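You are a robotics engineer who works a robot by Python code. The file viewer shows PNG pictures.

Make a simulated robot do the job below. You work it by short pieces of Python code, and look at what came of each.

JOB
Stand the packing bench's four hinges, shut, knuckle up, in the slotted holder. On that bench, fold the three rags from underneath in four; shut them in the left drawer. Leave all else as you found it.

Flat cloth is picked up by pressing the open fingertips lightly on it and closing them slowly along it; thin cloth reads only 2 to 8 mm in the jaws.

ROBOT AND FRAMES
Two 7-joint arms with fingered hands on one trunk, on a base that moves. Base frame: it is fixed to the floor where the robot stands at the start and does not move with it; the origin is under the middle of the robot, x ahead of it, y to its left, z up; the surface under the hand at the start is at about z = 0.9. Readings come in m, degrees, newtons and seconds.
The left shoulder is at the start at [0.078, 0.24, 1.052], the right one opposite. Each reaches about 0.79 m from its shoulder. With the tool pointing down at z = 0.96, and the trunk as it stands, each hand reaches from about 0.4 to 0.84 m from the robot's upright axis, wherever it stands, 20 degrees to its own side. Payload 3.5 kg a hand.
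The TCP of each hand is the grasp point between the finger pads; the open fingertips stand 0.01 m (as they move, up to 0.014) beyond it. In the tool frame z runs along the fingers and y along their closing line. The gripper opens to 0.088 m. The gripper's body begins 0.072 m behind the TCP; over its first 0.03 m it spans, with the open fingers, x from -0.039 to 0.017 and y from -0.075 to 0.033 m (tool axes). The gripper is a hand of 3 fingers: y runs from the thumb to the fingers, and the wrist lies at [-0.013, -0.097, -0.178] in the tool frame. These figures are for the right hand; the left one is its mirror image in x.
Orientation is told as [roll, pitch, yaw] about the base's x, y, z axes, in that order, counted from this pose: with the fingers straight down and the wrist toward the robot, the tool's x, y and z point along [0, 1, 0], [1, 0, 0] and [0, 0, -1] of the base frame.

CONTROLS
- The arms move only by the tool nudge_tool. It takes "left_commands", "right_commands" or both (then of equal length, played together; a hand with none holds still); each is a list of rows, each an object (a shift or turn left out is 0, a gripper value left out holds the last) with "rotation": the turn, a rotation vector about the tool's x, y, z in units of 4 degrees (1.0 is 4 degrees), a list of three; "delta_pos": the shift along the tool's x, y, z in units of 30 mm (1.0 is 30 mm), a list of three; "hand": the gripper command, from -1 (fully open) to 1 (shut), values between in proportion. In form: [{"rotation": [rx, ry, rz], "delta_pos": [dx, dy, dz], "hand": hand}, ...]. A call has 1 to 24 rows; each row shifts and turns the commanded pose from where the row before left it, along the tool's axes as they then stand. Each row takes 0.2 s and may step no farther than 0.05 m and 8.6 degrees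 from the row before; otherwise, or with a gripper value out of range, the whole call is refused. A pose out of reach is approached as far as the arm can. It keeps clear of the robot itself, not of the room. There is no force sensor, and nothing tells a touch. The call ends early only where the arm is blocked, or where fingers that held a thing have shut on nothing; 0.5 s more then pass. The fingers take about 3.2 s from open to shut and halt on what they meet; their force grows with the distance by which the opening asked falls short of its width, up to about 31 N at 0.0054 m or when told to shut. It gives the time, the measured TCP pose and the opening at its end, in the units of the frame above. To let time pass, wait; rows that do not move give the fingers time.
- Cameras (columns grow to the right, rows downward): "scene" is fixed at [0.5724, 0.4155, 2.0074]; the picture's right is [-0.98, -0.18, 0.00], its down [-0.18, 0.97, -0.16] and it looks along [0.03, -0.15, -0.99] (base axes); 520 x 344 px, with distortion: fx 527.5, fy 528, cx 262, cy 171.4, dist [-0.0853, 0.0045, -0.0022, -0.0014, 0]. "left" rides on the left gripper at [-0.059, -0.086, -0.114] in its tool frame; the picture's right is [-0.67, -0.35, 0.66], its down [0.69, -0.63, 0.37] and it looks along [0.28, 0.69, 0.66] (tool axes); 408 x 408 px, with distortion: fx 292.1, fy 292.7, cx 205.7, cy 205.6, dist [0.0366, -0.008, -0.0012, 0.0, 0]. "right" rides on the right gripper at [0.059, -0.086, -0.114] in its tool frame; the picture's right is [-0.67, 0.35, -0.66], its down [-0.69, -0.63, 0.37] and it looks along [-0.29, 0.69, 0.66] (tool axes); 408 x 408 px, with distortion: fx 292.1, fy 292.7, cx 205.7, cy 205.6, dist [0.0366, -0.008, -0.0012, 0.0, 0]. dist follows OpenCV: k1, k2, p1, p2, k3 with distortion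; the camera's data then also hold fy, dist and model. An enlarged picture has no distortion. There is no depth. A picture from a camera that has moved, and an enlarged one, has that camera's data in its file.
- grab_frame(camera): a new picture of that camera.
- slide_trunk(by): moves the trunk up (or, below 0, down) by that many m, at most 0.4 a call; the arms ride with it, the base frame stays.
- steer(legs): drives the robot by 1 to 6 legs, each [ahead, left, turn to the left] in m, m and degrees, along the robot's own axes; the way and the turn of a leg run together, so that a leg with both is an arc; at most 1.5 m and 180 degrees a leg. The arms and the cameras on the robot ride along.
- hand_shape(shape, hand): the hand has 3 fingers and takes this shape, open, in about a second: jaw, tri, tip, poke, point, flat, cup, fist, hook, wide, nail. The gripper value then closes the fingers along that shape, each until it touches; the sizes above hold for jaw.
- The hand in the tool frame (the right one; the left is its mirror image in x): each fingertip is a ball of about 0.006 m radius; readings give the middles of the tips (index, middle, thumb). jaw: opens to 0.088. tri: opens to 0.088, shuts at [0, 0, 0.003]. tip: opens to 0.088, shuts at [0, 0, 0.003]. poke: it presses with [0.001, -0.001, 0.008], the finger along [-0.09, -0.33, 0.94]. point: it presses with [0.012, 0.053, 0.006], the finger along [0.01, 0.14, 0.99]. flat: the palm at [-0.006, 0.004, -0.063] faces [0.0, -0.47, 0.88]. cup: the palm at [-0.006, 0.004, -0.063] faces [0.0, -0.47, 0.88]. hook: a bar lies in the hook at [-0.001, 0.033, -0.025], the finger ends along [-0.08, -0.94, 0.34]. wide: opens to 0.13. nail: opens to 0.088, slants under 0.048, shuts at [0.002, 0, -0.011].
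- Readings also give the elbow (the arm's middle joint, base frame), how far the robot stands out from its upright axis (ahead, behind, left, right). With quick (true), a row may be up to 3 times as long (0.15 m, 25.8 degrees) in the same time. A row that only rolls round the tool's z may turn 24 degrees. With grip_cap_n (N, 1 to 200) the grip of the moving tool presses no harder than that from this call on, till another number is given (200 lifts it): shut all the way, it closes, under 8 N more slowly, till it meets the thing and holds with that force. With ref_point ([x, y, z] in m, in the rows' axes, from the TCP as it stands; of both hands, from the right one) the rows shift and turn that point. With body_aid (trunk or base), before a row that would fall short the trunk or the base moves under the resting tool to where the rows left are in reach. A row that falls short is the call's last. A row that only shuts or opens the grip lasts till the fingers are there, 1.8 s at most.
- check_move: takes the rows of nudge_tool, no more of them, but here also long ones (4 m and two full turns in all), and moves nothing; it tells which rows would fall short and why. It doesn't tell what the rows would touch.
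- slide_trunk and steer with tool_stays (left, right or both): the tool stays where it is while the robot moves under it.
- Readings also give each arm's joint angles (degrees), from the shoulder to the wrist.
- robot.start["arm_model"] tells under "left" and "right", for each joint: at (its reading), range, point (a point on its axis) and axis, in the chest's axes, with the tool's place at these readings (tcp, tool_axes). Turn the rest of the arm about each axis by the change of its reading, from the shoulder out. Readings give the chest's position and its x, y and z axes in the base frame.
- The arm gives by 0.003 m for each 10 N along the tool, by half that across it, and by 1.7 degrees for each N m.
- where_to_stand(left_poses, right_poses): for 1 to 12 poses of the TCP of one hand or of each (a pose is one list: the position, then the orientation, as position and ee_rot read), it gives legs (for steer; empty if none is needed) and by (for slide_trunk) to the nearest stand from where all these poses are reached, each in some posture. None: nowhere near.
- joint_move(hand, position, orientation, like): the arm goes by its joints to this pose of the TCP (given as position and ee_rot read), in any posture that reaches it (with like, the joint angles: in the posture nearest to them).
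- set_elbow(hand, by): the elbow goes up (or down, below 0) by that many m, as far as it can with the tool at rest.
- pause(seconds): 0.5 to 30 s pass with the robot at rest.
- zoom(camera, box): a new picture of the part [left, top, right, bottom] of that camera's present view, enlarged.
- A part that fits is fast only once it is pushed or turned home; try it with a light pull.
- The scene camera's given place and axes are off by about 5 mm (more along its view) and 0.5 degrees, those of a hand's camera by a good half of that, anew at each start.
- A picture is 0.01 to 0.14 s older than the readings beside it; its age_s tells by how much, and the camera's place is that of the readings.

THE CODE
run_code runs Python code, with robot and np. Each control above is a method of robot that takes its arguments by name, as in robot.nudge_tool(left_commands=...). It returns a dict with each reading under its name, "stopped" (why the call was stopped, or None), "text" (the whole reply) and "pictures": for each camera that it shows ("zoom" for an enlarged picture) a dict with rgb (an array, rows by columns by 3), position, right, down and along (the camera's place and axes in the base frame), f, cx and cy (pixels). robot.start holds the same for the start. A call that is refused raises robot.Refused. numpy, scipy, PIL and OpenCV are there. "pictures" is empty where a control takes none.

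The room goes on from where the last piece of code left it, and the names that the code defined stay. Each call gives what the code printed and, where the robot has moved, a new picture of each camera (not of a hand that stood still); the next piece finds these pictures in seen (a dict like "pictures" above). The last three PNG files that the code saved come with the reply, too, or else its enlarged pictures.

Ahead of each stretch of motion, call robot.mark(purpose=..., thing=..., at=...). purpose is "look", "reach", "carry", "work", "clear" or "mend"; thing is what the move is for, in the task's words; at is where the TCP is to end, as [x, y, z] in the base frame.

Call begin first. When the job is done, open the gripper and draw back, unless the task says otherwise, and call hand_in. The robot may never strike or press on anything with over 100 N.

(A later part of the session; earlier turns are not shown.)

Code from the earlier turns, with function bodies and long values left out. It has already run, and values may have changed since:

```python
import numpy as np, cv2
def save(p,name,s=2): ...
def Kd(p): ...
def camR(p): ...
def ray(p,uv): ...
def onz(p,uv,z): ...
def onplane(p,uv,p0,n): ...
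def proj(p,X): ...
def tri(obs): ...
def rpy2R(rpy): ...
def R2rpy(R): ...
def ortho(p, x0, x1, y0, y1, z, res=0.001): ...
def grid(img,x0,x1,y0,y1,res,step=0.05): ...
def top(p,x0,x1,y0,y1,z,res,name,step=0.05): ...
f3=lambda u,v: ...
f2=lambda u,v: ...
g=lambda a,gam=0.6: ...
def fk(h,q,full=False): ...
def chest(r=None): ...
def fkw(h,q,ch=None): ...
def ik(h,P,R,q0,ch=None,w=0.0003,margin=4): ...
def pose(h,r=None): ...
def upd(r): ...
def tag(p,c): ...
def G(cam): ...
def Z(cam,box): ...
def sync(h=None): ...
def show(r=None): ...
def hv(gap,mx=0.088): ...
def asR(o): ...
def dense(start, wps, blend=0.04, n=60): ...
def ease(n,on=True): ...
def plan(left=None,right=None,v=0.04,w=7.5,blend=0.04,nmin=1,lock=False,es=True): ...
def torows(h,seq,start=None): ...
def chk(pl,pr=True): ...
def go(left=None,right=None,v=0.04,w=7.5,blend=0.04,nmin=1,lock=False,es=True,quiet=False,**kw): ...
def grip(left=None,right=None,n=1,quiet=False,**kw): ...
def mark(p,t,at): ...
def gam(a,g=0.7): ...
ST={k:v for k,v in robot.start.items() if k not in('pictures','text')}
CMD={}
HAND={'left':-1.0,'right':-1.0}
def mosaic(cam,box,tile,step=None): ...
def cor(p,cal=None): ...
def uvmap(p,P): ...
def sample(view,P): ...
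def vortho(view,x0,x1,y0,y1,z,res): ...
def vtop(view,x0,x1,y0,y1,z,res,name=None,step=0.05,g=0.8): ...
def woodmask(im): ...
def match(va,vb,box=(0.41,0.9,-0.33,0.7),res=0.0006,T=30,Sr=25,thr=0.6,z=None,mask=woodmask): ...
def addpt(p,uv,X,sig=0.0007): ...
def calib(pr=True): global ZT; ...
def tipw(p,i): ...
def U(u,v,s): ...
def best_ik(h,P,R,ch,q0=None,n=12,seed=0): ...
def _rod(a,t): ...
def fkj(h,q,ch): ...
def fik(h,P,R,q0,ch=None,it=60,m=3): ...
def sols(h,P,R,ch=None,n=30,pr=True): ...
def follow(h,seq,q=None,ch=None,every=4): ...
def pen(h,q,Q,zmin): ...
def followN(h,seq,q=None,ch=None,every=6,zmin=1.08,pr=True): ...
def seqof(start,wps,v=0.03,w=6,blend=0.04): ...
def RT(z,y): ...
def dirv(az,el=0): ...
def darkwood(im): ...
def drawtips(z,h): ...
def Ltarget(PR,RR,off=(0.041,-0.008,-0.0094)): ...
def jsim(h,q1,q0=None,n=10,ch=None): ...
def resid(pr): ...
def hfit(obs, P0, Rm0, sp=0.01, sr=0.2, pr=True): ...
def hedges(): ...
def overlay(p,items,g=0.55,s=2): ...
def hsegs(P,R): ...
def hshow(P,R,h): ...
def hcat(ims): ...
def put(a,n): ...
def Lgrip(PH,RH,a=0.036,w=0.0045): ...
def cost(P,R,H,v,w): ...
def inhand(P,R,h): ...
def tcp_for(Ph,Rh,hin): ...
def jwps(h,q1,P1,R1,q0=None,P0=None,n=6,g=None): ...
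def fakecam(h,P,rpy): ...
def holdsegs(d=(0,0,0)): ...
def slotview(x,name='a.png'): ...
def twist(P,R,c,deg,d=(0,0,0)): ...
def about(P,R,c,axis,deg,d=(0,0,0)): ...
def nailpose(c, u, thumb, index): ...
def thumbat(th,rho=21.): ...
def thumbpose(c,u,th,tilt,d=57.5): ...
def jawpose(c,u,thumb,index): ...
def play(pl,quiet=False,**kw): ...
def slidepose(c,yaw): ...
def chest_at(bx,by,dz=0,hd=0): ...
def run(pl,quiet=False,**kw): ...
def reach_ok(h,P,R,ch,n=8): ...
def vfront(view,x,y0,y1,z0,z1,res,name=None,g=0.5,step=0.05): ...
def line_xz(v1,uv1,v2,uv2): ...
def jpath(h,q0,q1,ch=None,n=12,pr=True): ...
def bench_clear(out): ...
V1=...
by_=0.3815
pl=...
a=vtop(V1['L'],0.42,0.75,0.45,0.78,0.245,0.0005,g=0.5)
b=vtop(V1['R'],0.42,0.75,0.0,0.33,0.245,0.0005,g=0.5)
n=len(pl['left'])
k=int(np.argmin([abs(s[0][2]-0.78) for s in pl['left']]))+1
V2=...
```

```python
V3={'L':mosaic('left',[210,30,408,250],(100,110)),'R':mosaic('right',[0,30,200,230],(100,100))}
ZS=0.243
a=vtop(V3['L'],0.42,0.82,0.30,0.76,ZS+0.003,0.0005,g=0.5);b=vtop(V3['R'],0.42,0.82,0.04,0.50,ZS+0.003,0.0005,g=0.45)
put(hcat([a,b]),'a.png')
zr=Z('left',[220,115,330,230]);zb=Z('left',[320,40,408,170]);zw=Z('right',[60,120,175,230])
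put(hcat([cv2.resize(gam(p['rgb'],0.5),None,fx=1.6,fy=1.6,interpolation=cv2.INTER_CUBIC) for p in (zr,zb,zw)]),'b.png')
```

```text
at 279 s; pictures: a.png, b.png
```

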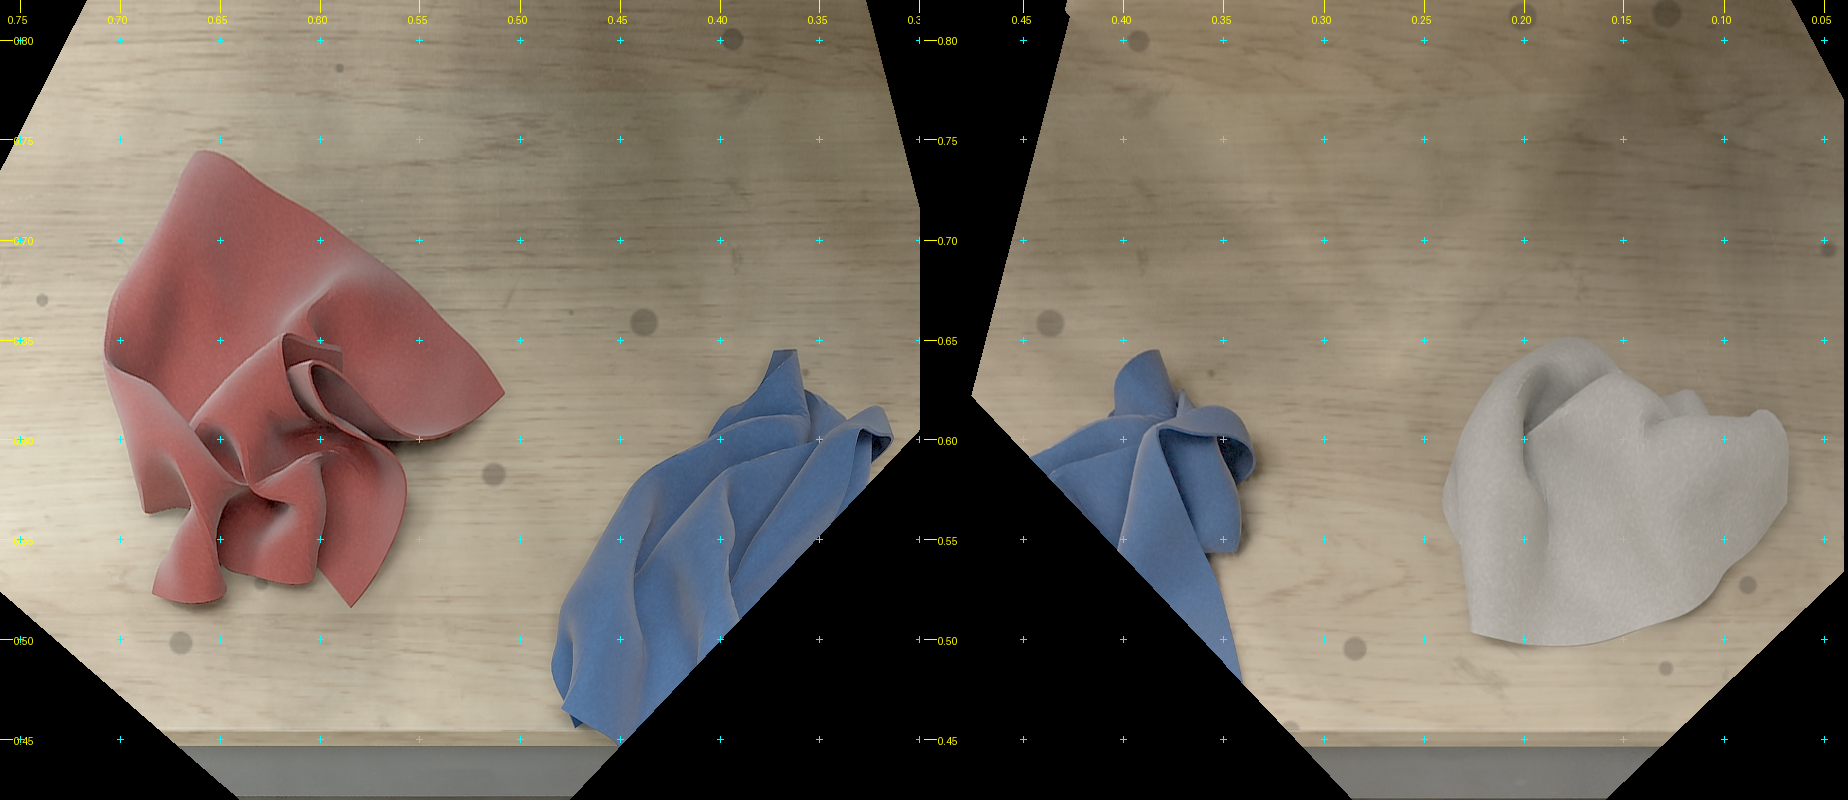

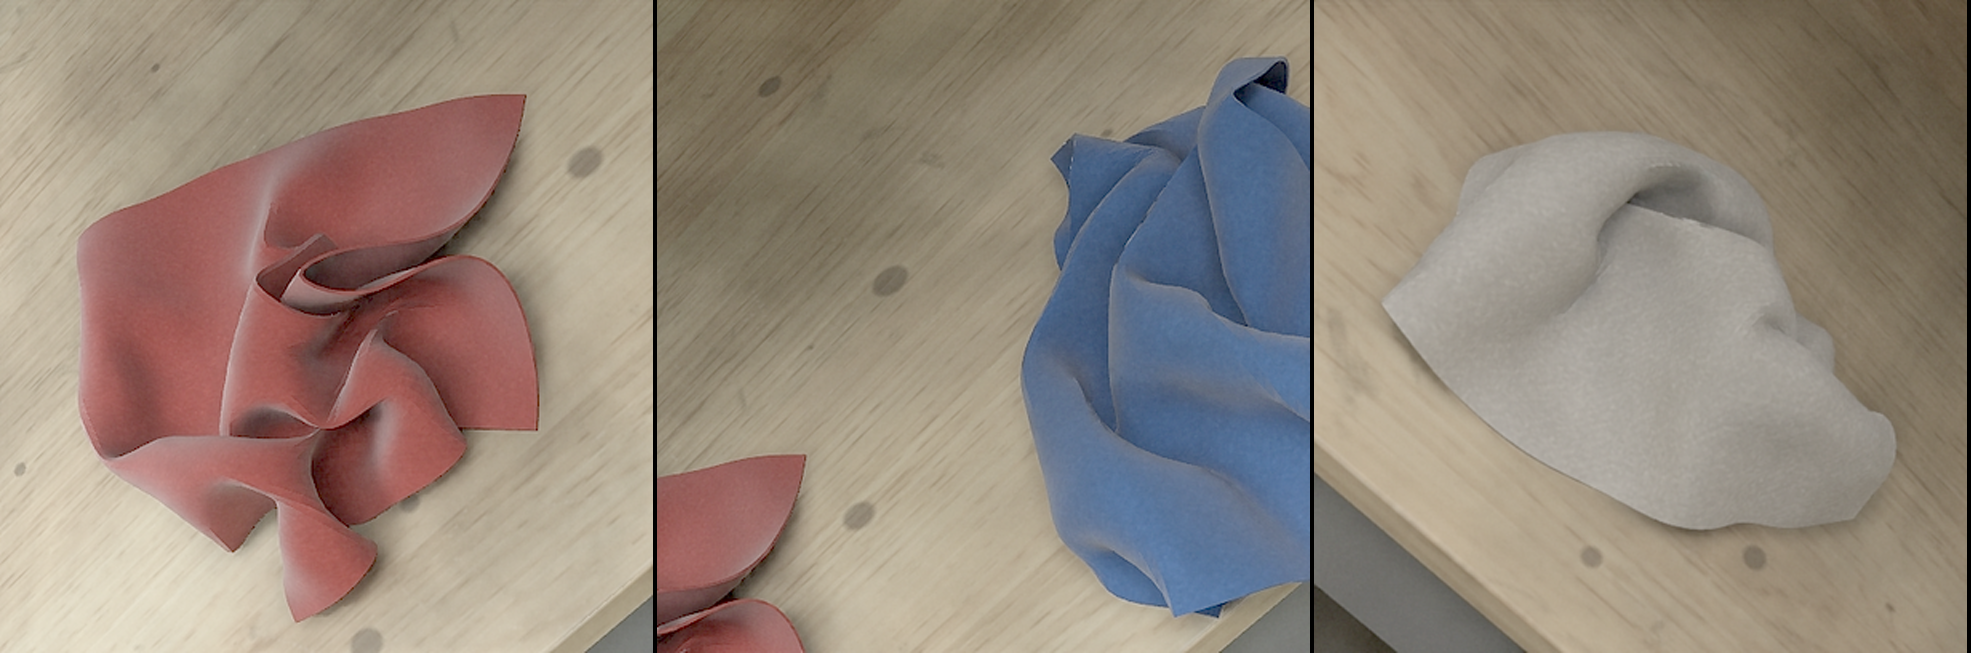

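```python
mark('reach','rags',[0.28,0.53,0.42])
upd(robot.slide_trunk(by=-0.14));sync()
pl=plan(left=[([0.29,0.54,0.42],[0,0,0],hv(0.05))],right=[([0.29,0.20,0.42],[0,0,0],hv(0.05))])
run(pl)
print(ST['chest position'],ST['chest axes'],ST['stands out'])
V4={'L':mosaic('left',[230,0,408,200],(90,100)),'R':mosaic('right',[0,0,200,200],(100,100))}
a=vtop(V4['L'],0.40,0.72,0.28,0.58,ZS+0.003,0.0004,g=0.5);b=vtop(V4['R'],0.40,0.72,0.04,0.46,ZS+0.003,0.0004,g=0.45)
put(hcat([a,b]),'a.png')
```

```text
t 283.0 stopped: None base [-0.1167, 0.3815, 0.0] trunk [-0.001, 0.454]
  left [0.2903, 0.5389, 0.4188] [0.2, -0.1, -0.1] gap 0.049 jaw q [21.0, 41.5, -43.5, 128.1, 11.5, -88.0, 90.3] elb [0.041, 0.796, 0.618] | off mm [ 0.3 -1.1 -1.2] deg 0.2
  right [0.2907, 0.1999, 0.4178] [0.3, 0.4, 0.0] gap 0.0506 jaw q [17.9, 43.1, -39.3, 128.5, 12.4, -83.8, 86.8] elb [0.028, -0.048, 0.626] | off mm [ 0.7 -0.1 -2.2] deg 0.5
[0.0085, 0.3788, 0.8849] [[0.8579, 0.0, -0.5137], [0.0001, 1.0, 0.0001], [0.5137, -0.0001, 0.8579]] [0.47, 0.26, 0.49, 0.5]
at 283 s; pictures: scene, right, left, a.png
```

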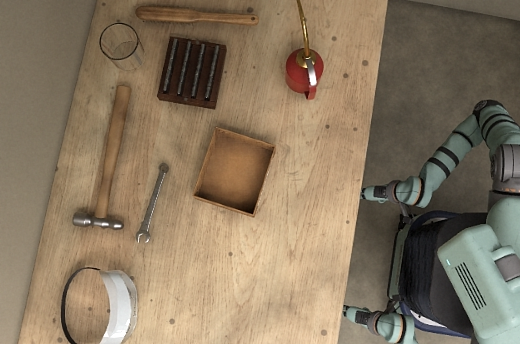

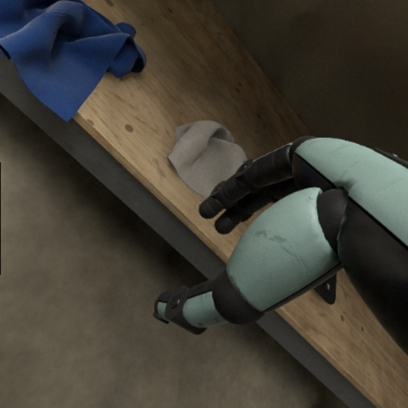

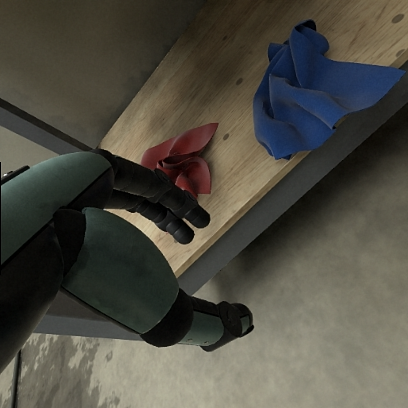

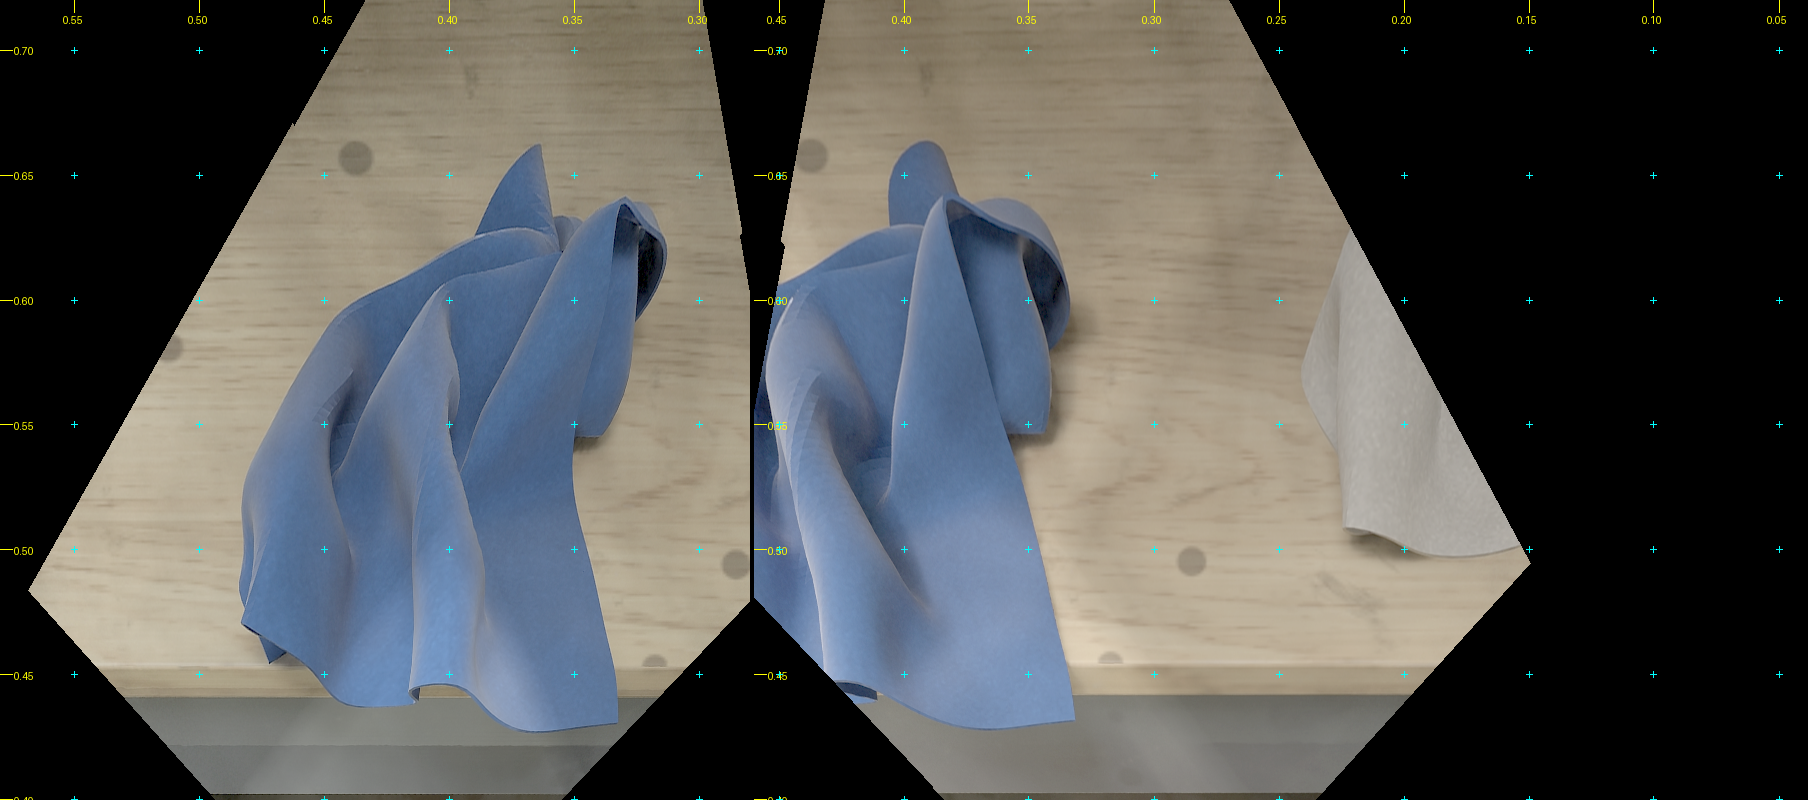

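```python
ZS=0.245
for yw in (90,75,60):
    gL_=np.array([0.467,0.472,ZS+0.009]);gR_=np.array([0.465,0.362,ZS+0.009])
    pl=plan(left=[(gL_+[-0.02,0.01,0.07],[0,0,-yw],hv(0.035)),(gL_,[0,0,-yw])],right=[(gR_+[-0.02,-0.01,0.07],[0,0,yw],hv(0.032)),(gR_,[0,0,yw])])
    print(yw,chk(pl,False)['text'].split('\nleft fingertips')[0])
    for h in pl: 
        q,w_,m_,j_,tr=followN(h,pl[h],zmin=0,pr=False);print('  ',h,q.round(0),round(w_,4),tr[-1][1][3].round(2))
zc=Z('left',[250,115,330,185]);save(gam(zc['rgb'],0.45),'a.png',2)
print(tri([(cor(zc),proj(cor(zc),[0.47,0.482,0.246])),(cor(V3['L'][0]),proj(cor(V3['L'][0]),[0.465,0.479,0.246]))]))
```

```text
90 left hand would fall short: row 16 (row 16: joint 3 at its end (1 is at the shoulder); short by 0.015 m and 0.0 degrees; no clear posture reaches the last pose from here; it does with the base 0.1 m ahead and 0.0 to the left; with body_aid the robot looks for a place from which the rows are in reach)
right hand would fall short: row 15, 16 (row 15: joint 3 at its end (1 is at the shoulder); short by 0.014 m and 0.0 degrees; no clear posture reaches the last pose from here; it does with the base 0.2 m ahead and 0.0 to the left; with body_aid the robot looks for a place from which the rows are in reach)
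   left [  75.    9.  -51.    5.  128.  -58. -102.] 0.0162 [0.26 0.61 0.64]
   right [ 75.   2. -48.   5. 118. -52. -96.] 0.0336 [0.25 0.17 0.63]
75 right hand would fall short: row 14 (row 14: the arm is stretched; short by 0.009 m and 0.0 degrees; no clear posture reaches the last pose from here; it does with the base 0.1 m ahead and 0.0 to the left; with body_aid the robot looks for a place from which the rows are in reach)
   left [ 69.  16. -54.  21. 122. -44. -86.] 0.0 [0.26 0.61 0.64]
   right [ 74.   5. -59.  11. 124. -38. -86.] 0.0068 [0.26 0.2  0.65]
60 every row is in reach
   left [ 62.  22. -53.  39.  98. -29. -57.] 0.0 [0.23 0.65 0.62]
   right [ 66.  10. -50.  28.  89. -27. -54.] 0.0 [0.24 0.17 0.63]
(array([0.45730779, 0.48184381, 0.25943197]), [0.00012863444710778382, 0.00012863444710785085])
at 283 s; pictures: scene, a.png
```

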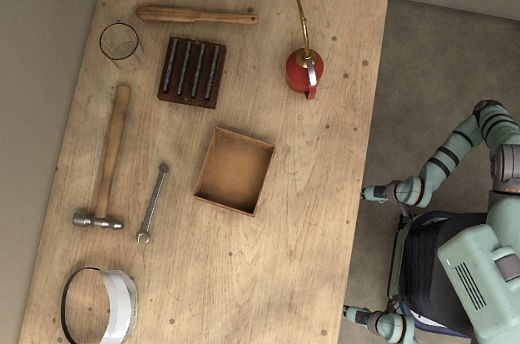

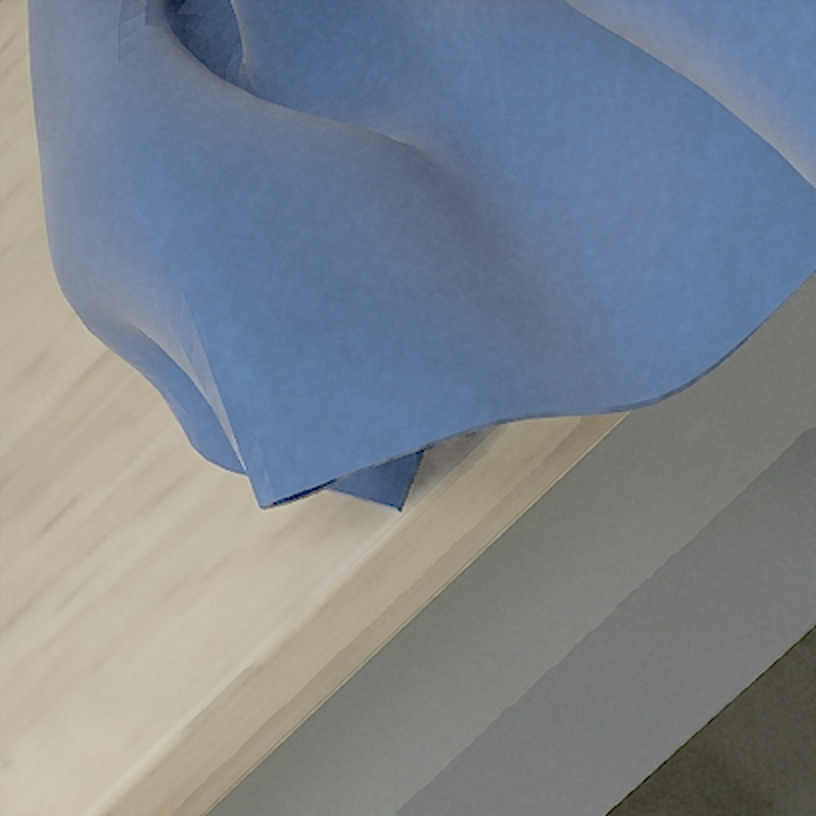

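```python
gL_=np.array([0.474,0.470,ZS+0.0100]);gR_=np.array([0.469,0.362,ZS+0.0085])
RgL,RgR=rpy2R([0,0,-58]),rpy2R([0,0,56])
pl=plan(left=[(gL_+[-0.025,0.012,0.075],RgL,hv(0.04)),(gL_+[0,0,0.028],RgL)],right=[(gR_+[-0.025,-0.012,0.075],RgR,hv(0.032)),(gR_+[0,0,0.028],RgR)],v=0.035)
pl2={h:s+[(s[-1][0]-[0,0,0.028],s[-1][1],s[-1][2])] for h,s in pl.items()}
t=chk(pl2,False)['text'];print(t)
if 'would fall' not in t:
    mark('reach','blue rag',gL_);play(pl)
    zl=Z('left',[150,150,400,400]);zr=Z('right',[8,150,258,400])
    put(hcat([cv2.resize(gam(p['rgb'],0.5),None,fx=2,fy=2) for p in (zl,zr)]),'a.png')
```

```text
every row is in reach
left fingertips at the last pose, as now bent (base frame): [[0.486, 0.44, 0.25], [0.498, 0.448, 0.25], [0.458, 0.496, 0.251]]
right fingertips at the last pose, as now bent (base frame): [[0.483, 0.391, 0.248], [0.494, 0.383, 0.249], [0.451, 0.336, 0.249]]
t 286.5 stopped: None base [-0.1167, 0.3815, 0.0] trunk [-0.001, 0.454]
  left [0.4742, 0.47, 0.2805] [-0.2, 0.0, -57.8] gap 0.0403 jaw q [88.5, 28.9, -121.8, 53.4, 65.9, 9.1, 20.8] elb [0.318, 0.656, 0.709] | off mm [ 0.2  0.  -2.5] deg 0.3
  right [0.4725, 0.3617, 0.2768] [0.1, 0.1, 56.0] gap 0.0306 jaw q [82.1, 21.1, -103.1, 46.4, 84.2, -5.5, -2.4] elb [0.297, 0.137, 0.676] | off mm [ 3.5 -0.3 -4.7] deg 0.1
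at 286 s; pictures: scene, right, left, a.png
```

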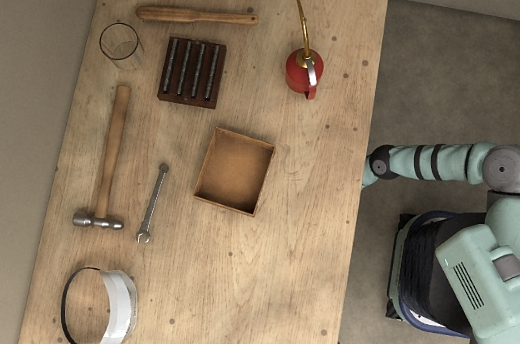

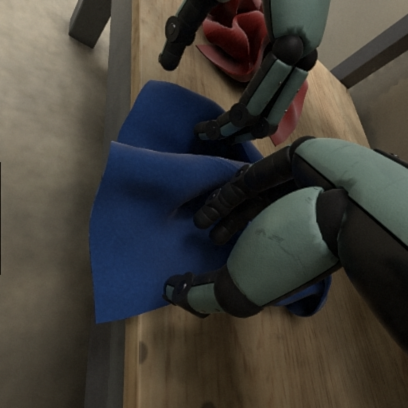

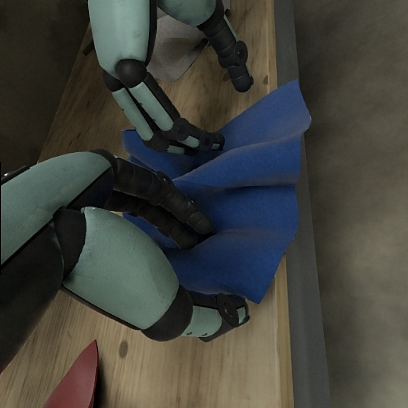

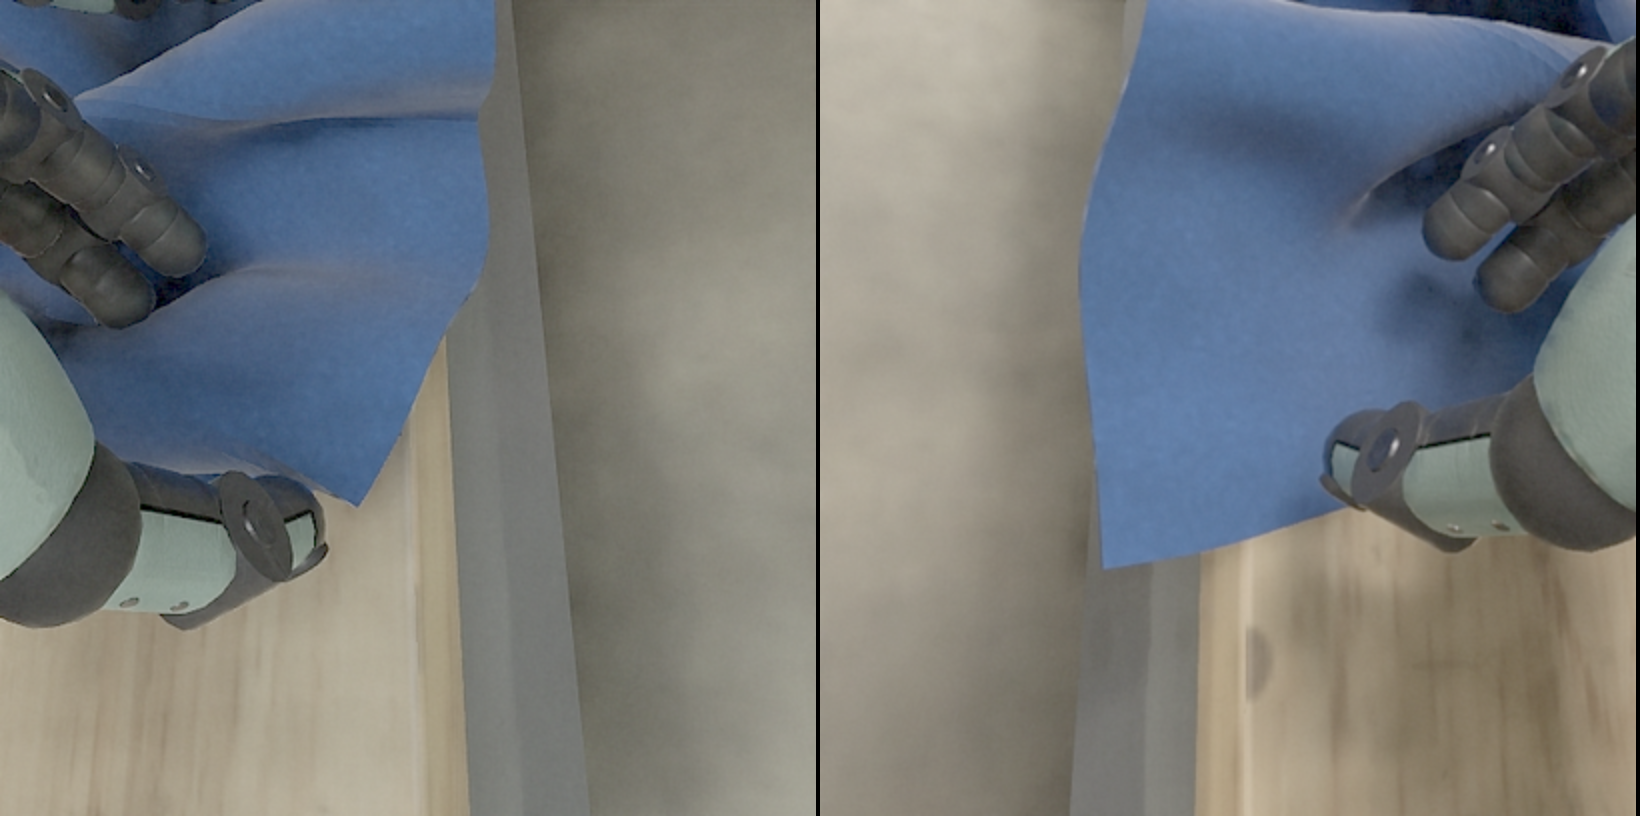

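```python
r=robot.grab_frame(camera='left');print([k for k in r.keys()]);
if 'left_position' in r: upd(r);show()
print(ST['chest position'])
def tipsw(h): 
    P,R=pose(h);return P+np.array(ST[h+'_fingertips'])@R.T
print(tipsw('left').round(4),tipsw('right').round(4))
a=vtop([zl],0.41,0.53,0.40,0.52,ZS+0.002,0.0002,step=0.01,g=0.5);b=vtop([zr],0.41,0.53,0.31,0.43,ZS+0.002,0.0002,step=0.01,g=0.5)
put(hcat([a,b]),'a.png')
```

```text
['stopped', 'text', 'taken', 'pictures']
[0.0108, 0.3791, 0.8842]
[[0.4838 0.4455 0.2776]
 [0.4956 0.4529 0.2781]
 [0.4589 0.4926 0.2776]] [[0.4809 0.3833 0.2727]
 [0.4923 0.3745 0.2726]
 [0.4594 0.3429 0.2742]]
at 286 s; pictures: a.png
```

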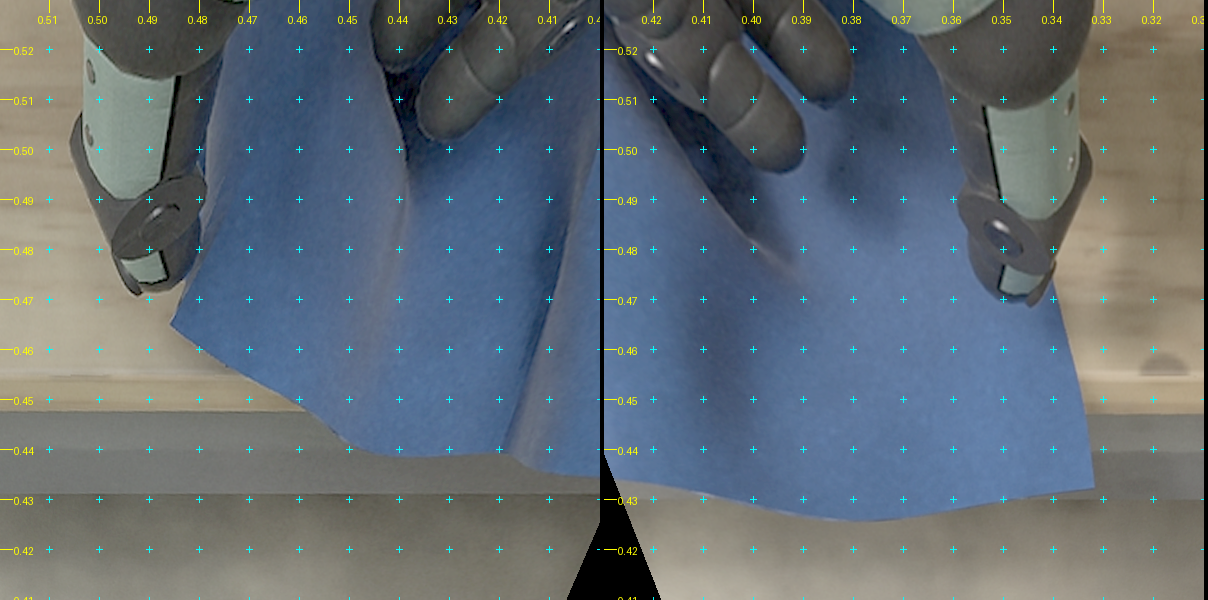

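```python
sync()
gL_=np.array([0.4735,0.470,ZS+0.0100]);gR_=np.array([0.471,0.3625,ZS+0.0090])
go(left=[(gL_,RgL)],right=[(gR_,RgR)],v=0.007)
print(tipsw('left').round(4),tipsw('right').round(4))
zl=Z('left',[150,150,400,400]);zr=Z('right',[8,150,258,400])
put(hcat([cv2.resize(gam(p['rgb'],0.5),None,fx=2,fy=2) for p in (zl,zr)]),'a.png')
```

```text
t 288.0 stopped: None base [-0.1167, 0.3815, 0.0] trunk [-0.001, 0.454]
  left [0.4723, 0.4689, 0.2569] [-0.2, -0.2, -57.8] gap 0.0403 jaw q [85.7, 22.2, -128.1, 41.8, 56.5, 15.6, 32.8] elb [0.304, 0.629, 0.686] | off mm [-1.2 -1.1  1.9] deg 0.3
  right [0.4702, 0.3633, 0.2569] [0.1, -0.1, 56.0] gap 0.0315 jaw q [73.1, 15.4, -82.4, 34.3, 104.5, -13.8, -40.0] elb [0.264, 0.154, 0.643] | off mm [-0.8  0.8  2.9] deg 0.1
[[0.482  0.4444 0.2541]
 [0.4937 0.4518 0.2546]
 [0.457  0.4915 0.2539]] [[0.4786 0.3849 0.2528]
 [0.4905 0.3765 0.2541]
 [0.4571 0.3445 0.2543]]
at 288 s; pictures: scene, right, left, a.png
```

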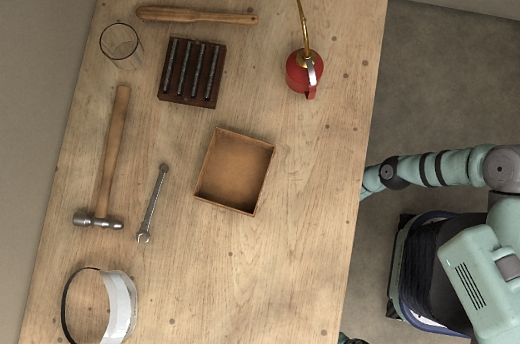

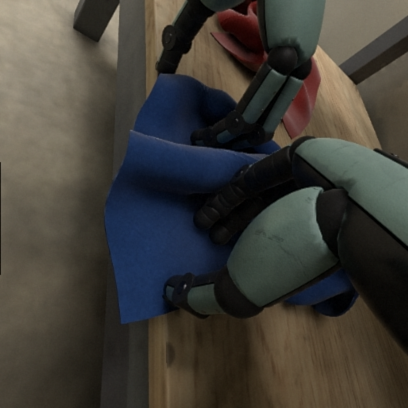

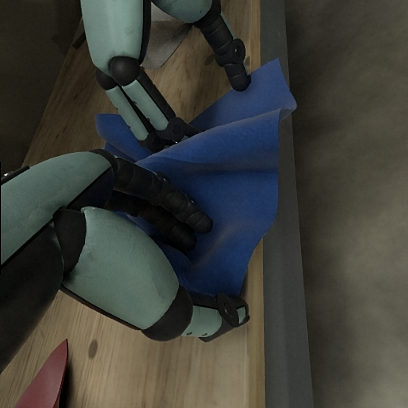

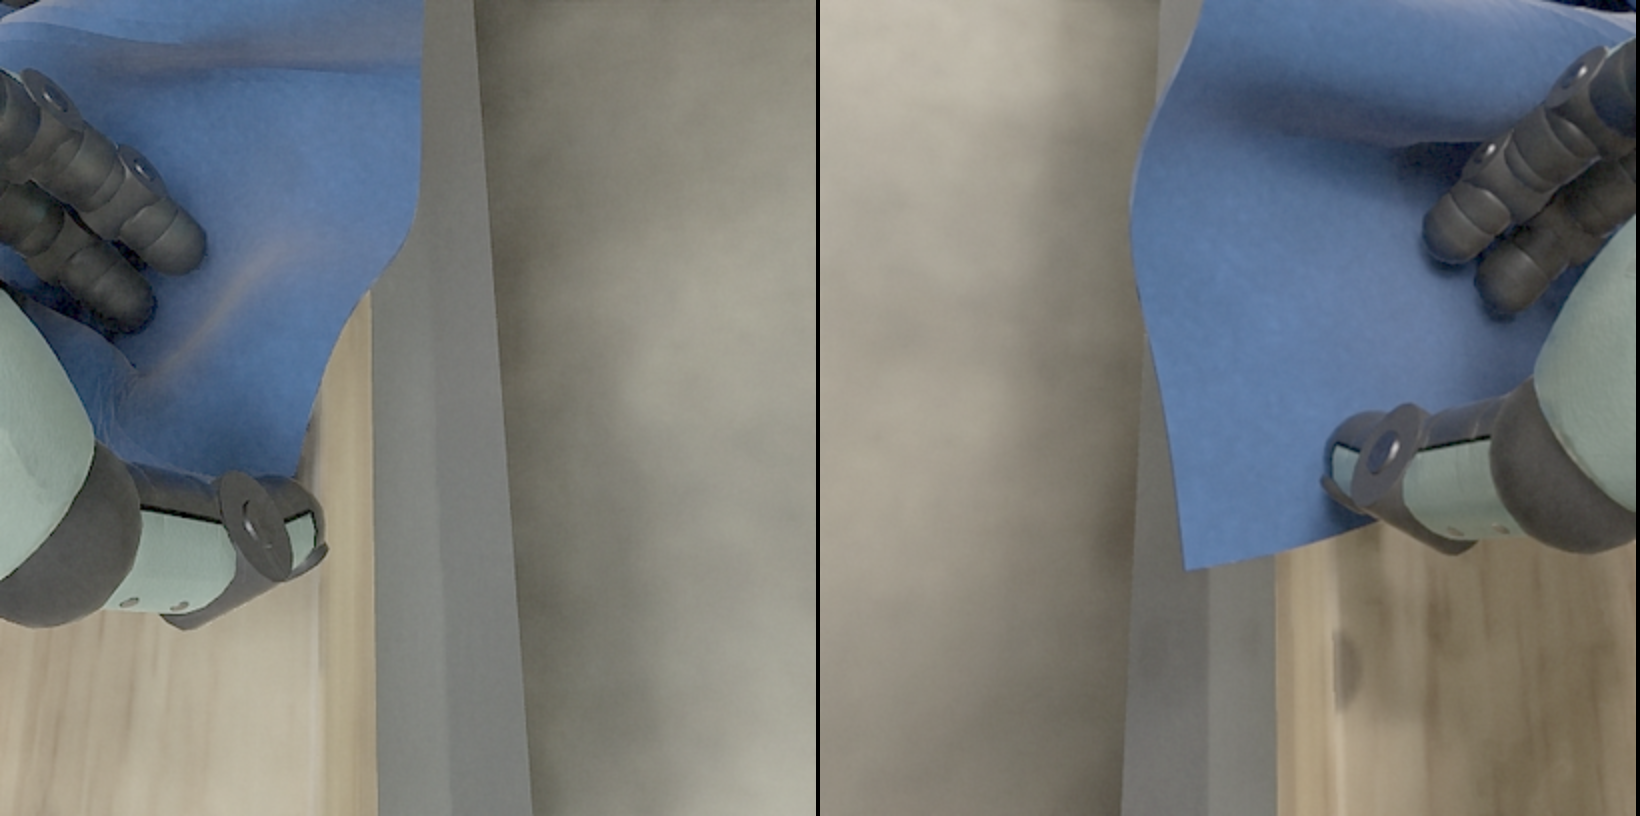

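```python
go(left=[(gL_-[0,0,0.0015],RgL)],right=[(gR_-[0,0,0.0015],RgR)],quiet=True)
print(pose('left')[0],pose('right')[0],ST['left_fingertips'],ST['right_fingertips'])
def closeslow(hands,n=8,cap=15,dz=0.0,quiet=True):
    pl={}
    for h in hands:
        P,R=CMD[h];g0=HAND[h]
        pl[h]=[(P+[0,0,dz*(i+1)/n],R,g0+(1-g0)*(i+1)/n) for i in range(n)]
        pl[h]+=[pl[h][-1]]*2
    play(pl,quiet=quiet,grip_cap_n=cap)
    for h in hands: print(h,'gap',ST[h+'_finger_gap'],'tips',(np.array(ST[h+'_fingertips'])*1000).round(1).tolist(),'off',((pose(h)[0]-CMD[h][0])*1000).round(1))
closeslow(['left','right'])
def handviews(name='a.png',g=0.5):
    zl=Z('left',[130,130,400,400]);zr=Z('right',[8,130,278,400])
    put(hcat([cv2.resize(gam(p['rgb'],g),None,fx=2,fy=2) for p in (zl,zr)]),name);return zl,zr
zl,zr=handviews()
```

```text
[0.4724 0.4691 0.2566] [0.4706 0.3636 0.2566] [[-0.0049, 0.0259, 0.0029], [0.009, 0.0259, 0.0024], [-0.0009, -0.0273, 0.0029]] [[0.0047, 0.0213, 0.0039], [-0.0094, 0.0223, 0.0028], [0.0004, -0.0229, 0.0026]]
left gap 0.0085 tips [[-4.6, 9.0, 1.3], [9.9, 9.0, 1.7], [-0.1, -3.7, 1.4]] off [-1.2 -0.9  2.5]
right gap 0.0071 tips [[5.0, 6.7, 2.5], [-8.8, 7.4, 2.1], [1.3, -4.9, 1.0]] off [-0.6  1.6  3.2]
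at 292 s; pictures: scene, right, left, a.png
```

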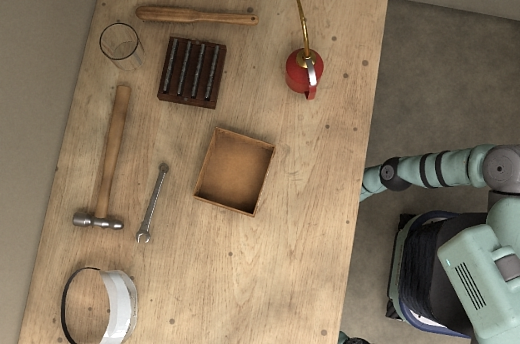

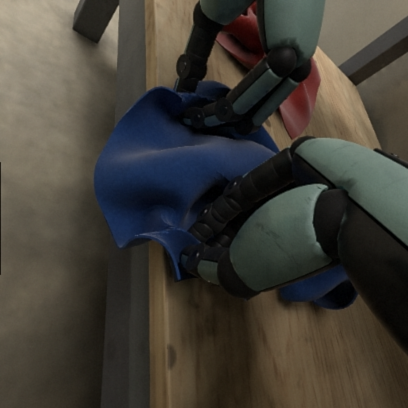

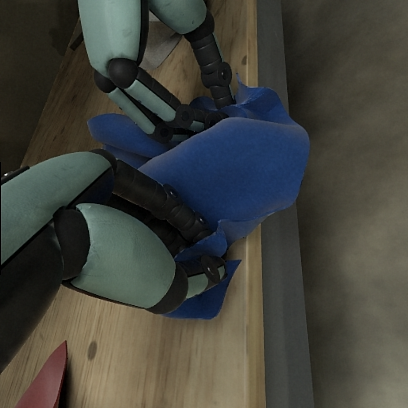

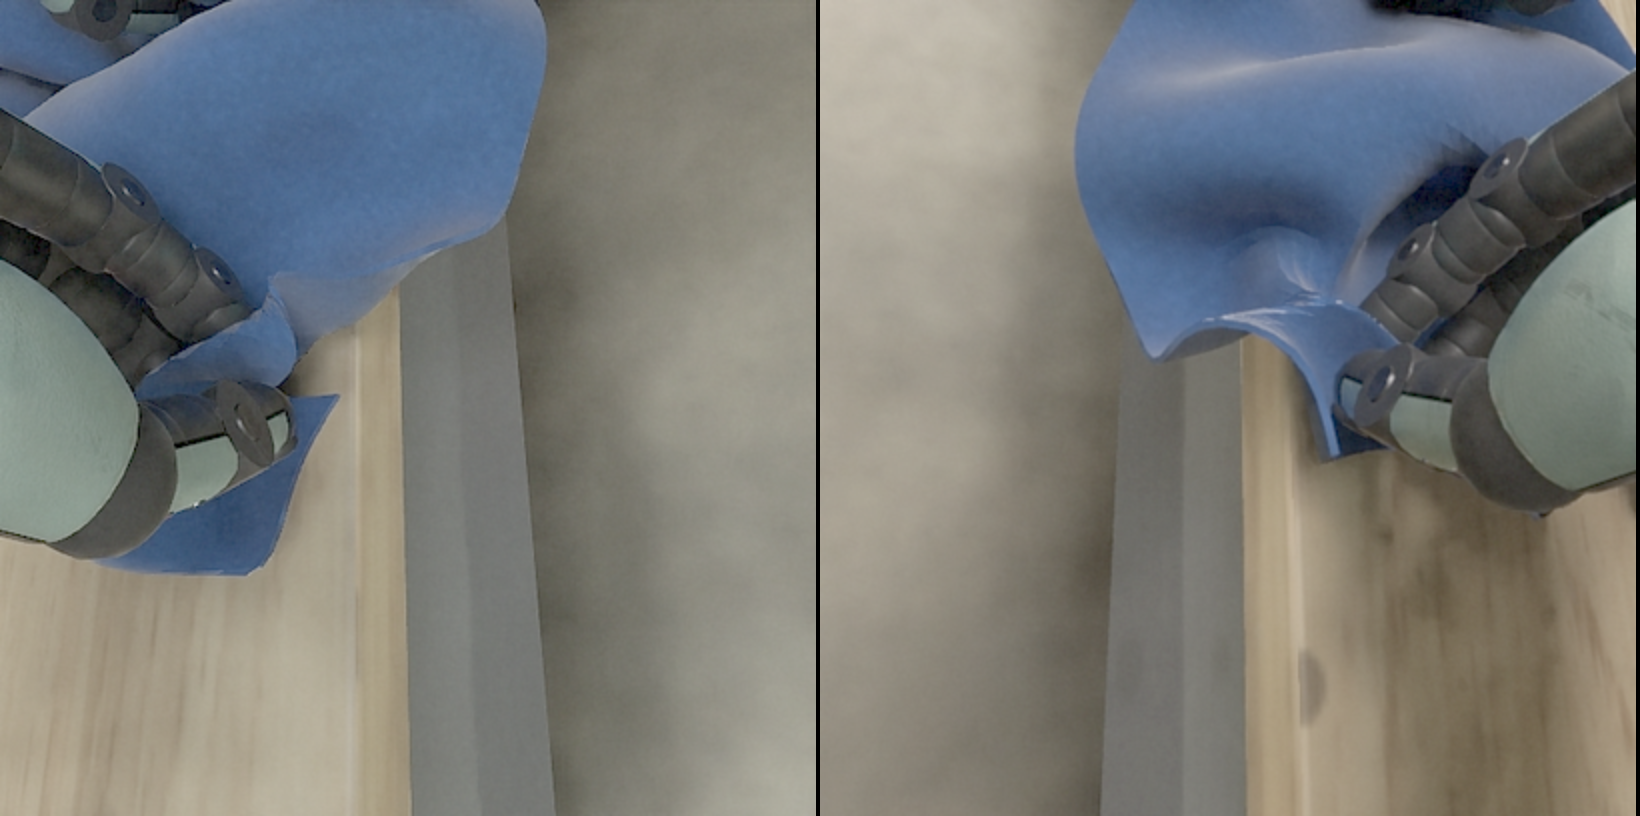

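```python
pl=plan(left=[([0.465,0.478,0.31],RgL),([0.36,0.475,0.50],[0,0,-55]),([0.33,0.465,0.58],[0,0,-55])],right=[([0.463,0.355,0.31],RgR),([0.36,0.325,0.50],[0,0,55]),([0.33,0.305,0.58],[0,0,55])],v=0.03,lock=True)
mark('carry','blue rag',[0.33,0.465,0.58]);run(pl)
for h in('left','right'): print(h,ST[h+'_finger_gap'],ST[h+'_fingertips'])
put(hcat([cv2.resize(gam(G(c)['rgb'],0.5),None,fx=2,fy=2) for c in('left','right')]),'a.png')
```

```text
t 295.2 stopped: None base [-0.1167, 0.3816, 0.0] trunk [-0.001, 0.454]
  left [0.3262, 0.4643, 0.5817] [0.0, 0.0, -55.4] gap 0.0039 jaw q [80.7, 70.1, -71.3, 141.9, 56.8, -65.5, 63.4] elb [0.26, 0.835, 0.804] | off mm [-3.8 -0.7  1.7] deg 0.4
  right [0.3272, 0.3042, 0.5818] [0.0, -0.1, 55.0] gap 0.0039 jaw q [73.6, 65.1, -62.7, 141.0, 60.1, -72.6, 61.6] elb [0.255, -0.069, 0.77] | off mm [-2.8 -0.8  1.8] deg 0.1
left 0.0039 [[-0.0063, 0.0099, 0.0031], [0.0083, 0.0069, 0.002], [0.0002, -0.0028, 0.0014]]
right 0.0039 [[0.0056, 0.0069, 0.0029], [-0.0089, 0.0049, 0.0015], [0.0021, -0.0054, 0.0016]]
at 295 s; pictures: scene, right, left, a.png
```

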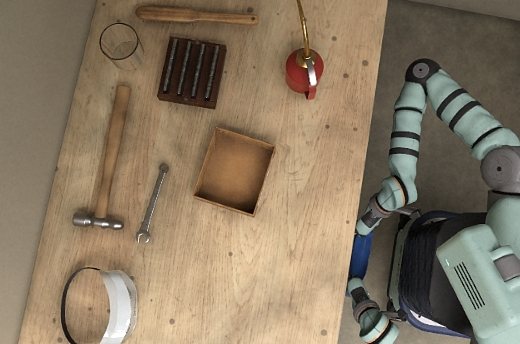

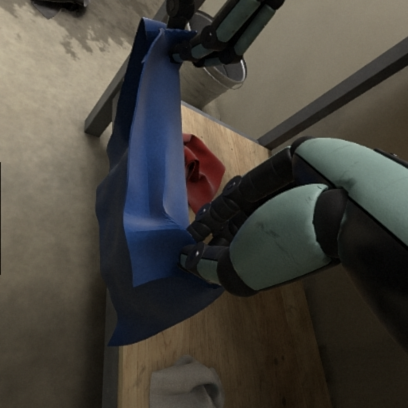

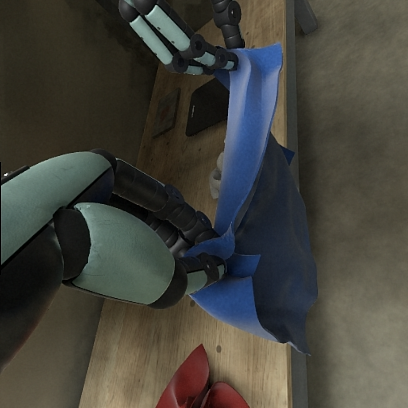

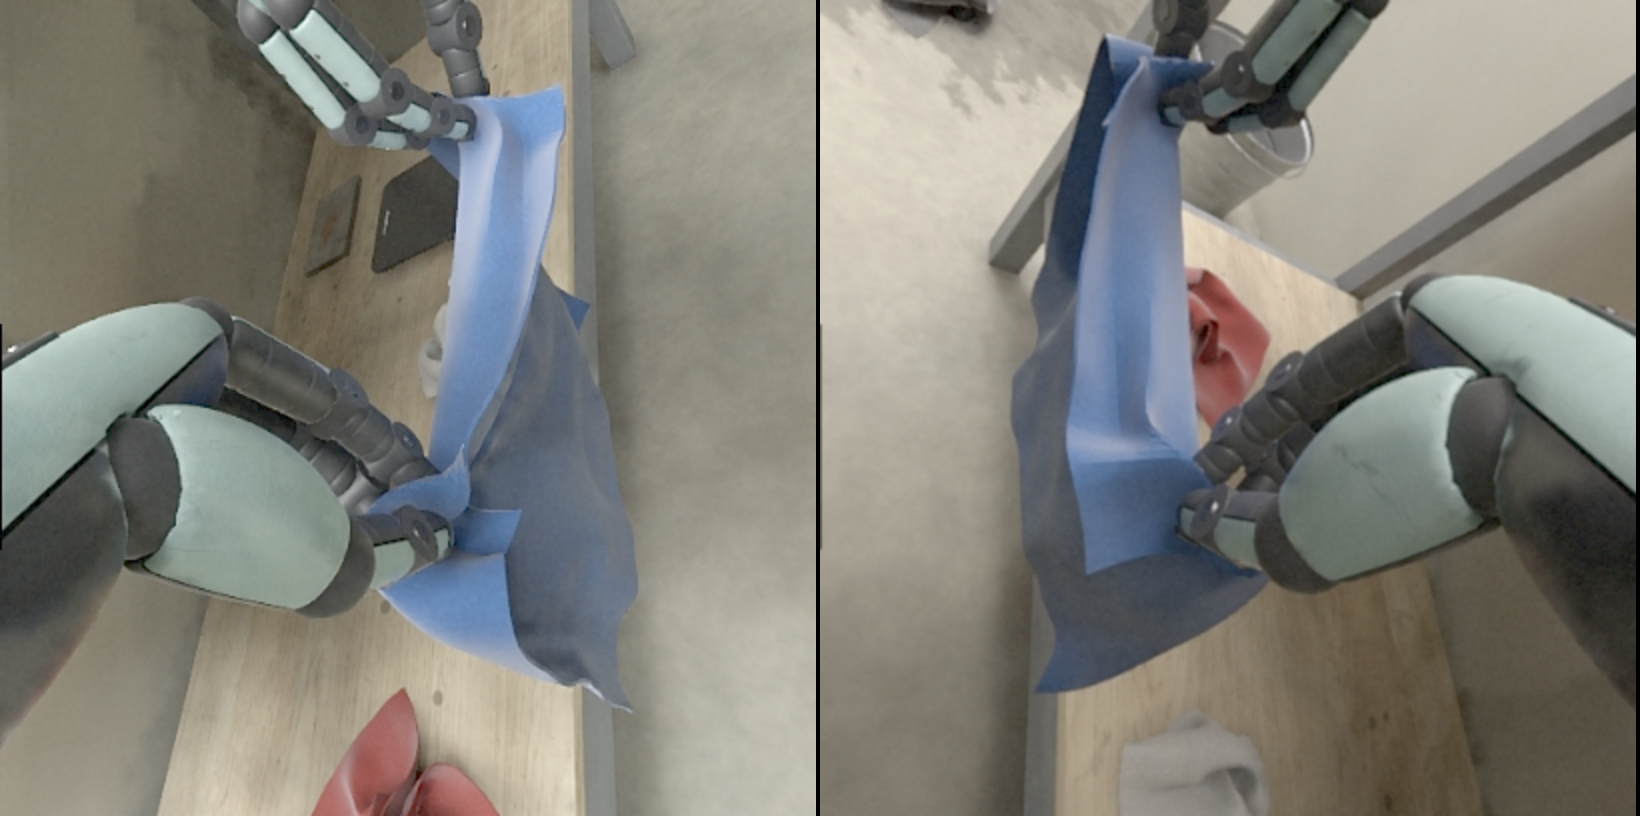

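```python
mark('carry','blue rag',[0.33,0.465,0.88])
upd(robot.slide_trunk(by=0.30));sync();show();print(ST['chest position'],ST['chest axes'],ST['stands out'])
V5={'Lg':G('left'),'Rg':G('right'),'L':mosaic('left',[140,0,408,408],(134,136)),'R':mosaic('right',[0,0,268,408],(134,136))}
put(hcat([cv2.resize(gam(V5[c]['rgb'],0.5),None,fx=2,fy=2) for c in('Lg','Rg')]),'a.png')
```

```text
t 299.5 stopped: None base [-0.1167, 0.3815, 0.0] trunk [-0.301, 0.154]
  left [0.3279, 0.4639, 0.8808] [0.0, -0.3, -55.2] gap 0.0039 jaw q [58.3, 51.8, -74.0, 106.8, 68.2, -47.6, 31.5] elb [0.15, 0.797, 1.136] | off mm [0. 0. 0.] deg 0.0
  right [0.3276, 0.3051, 0.8814] [0.3, -0.1, 54.8] gap 0.0039 jaw q [55.5, 49.1, -69.7, 106.3, 68.4, -52.2, 31.9] elb [0.148, -0.032, 1.119] | off mm [0. 0. 0.] deg 0.0
[-0.1258, 0.3789, 1.2256] [[0.9977, 0.0, -0.0673], [0.0, 1.0, -0.0001], [0.0673, 0.0001, 0.9977]] [0.48, 0.26, 0.48, 0.47]
at 300 s; pictures: scene, right, left, a.png
```

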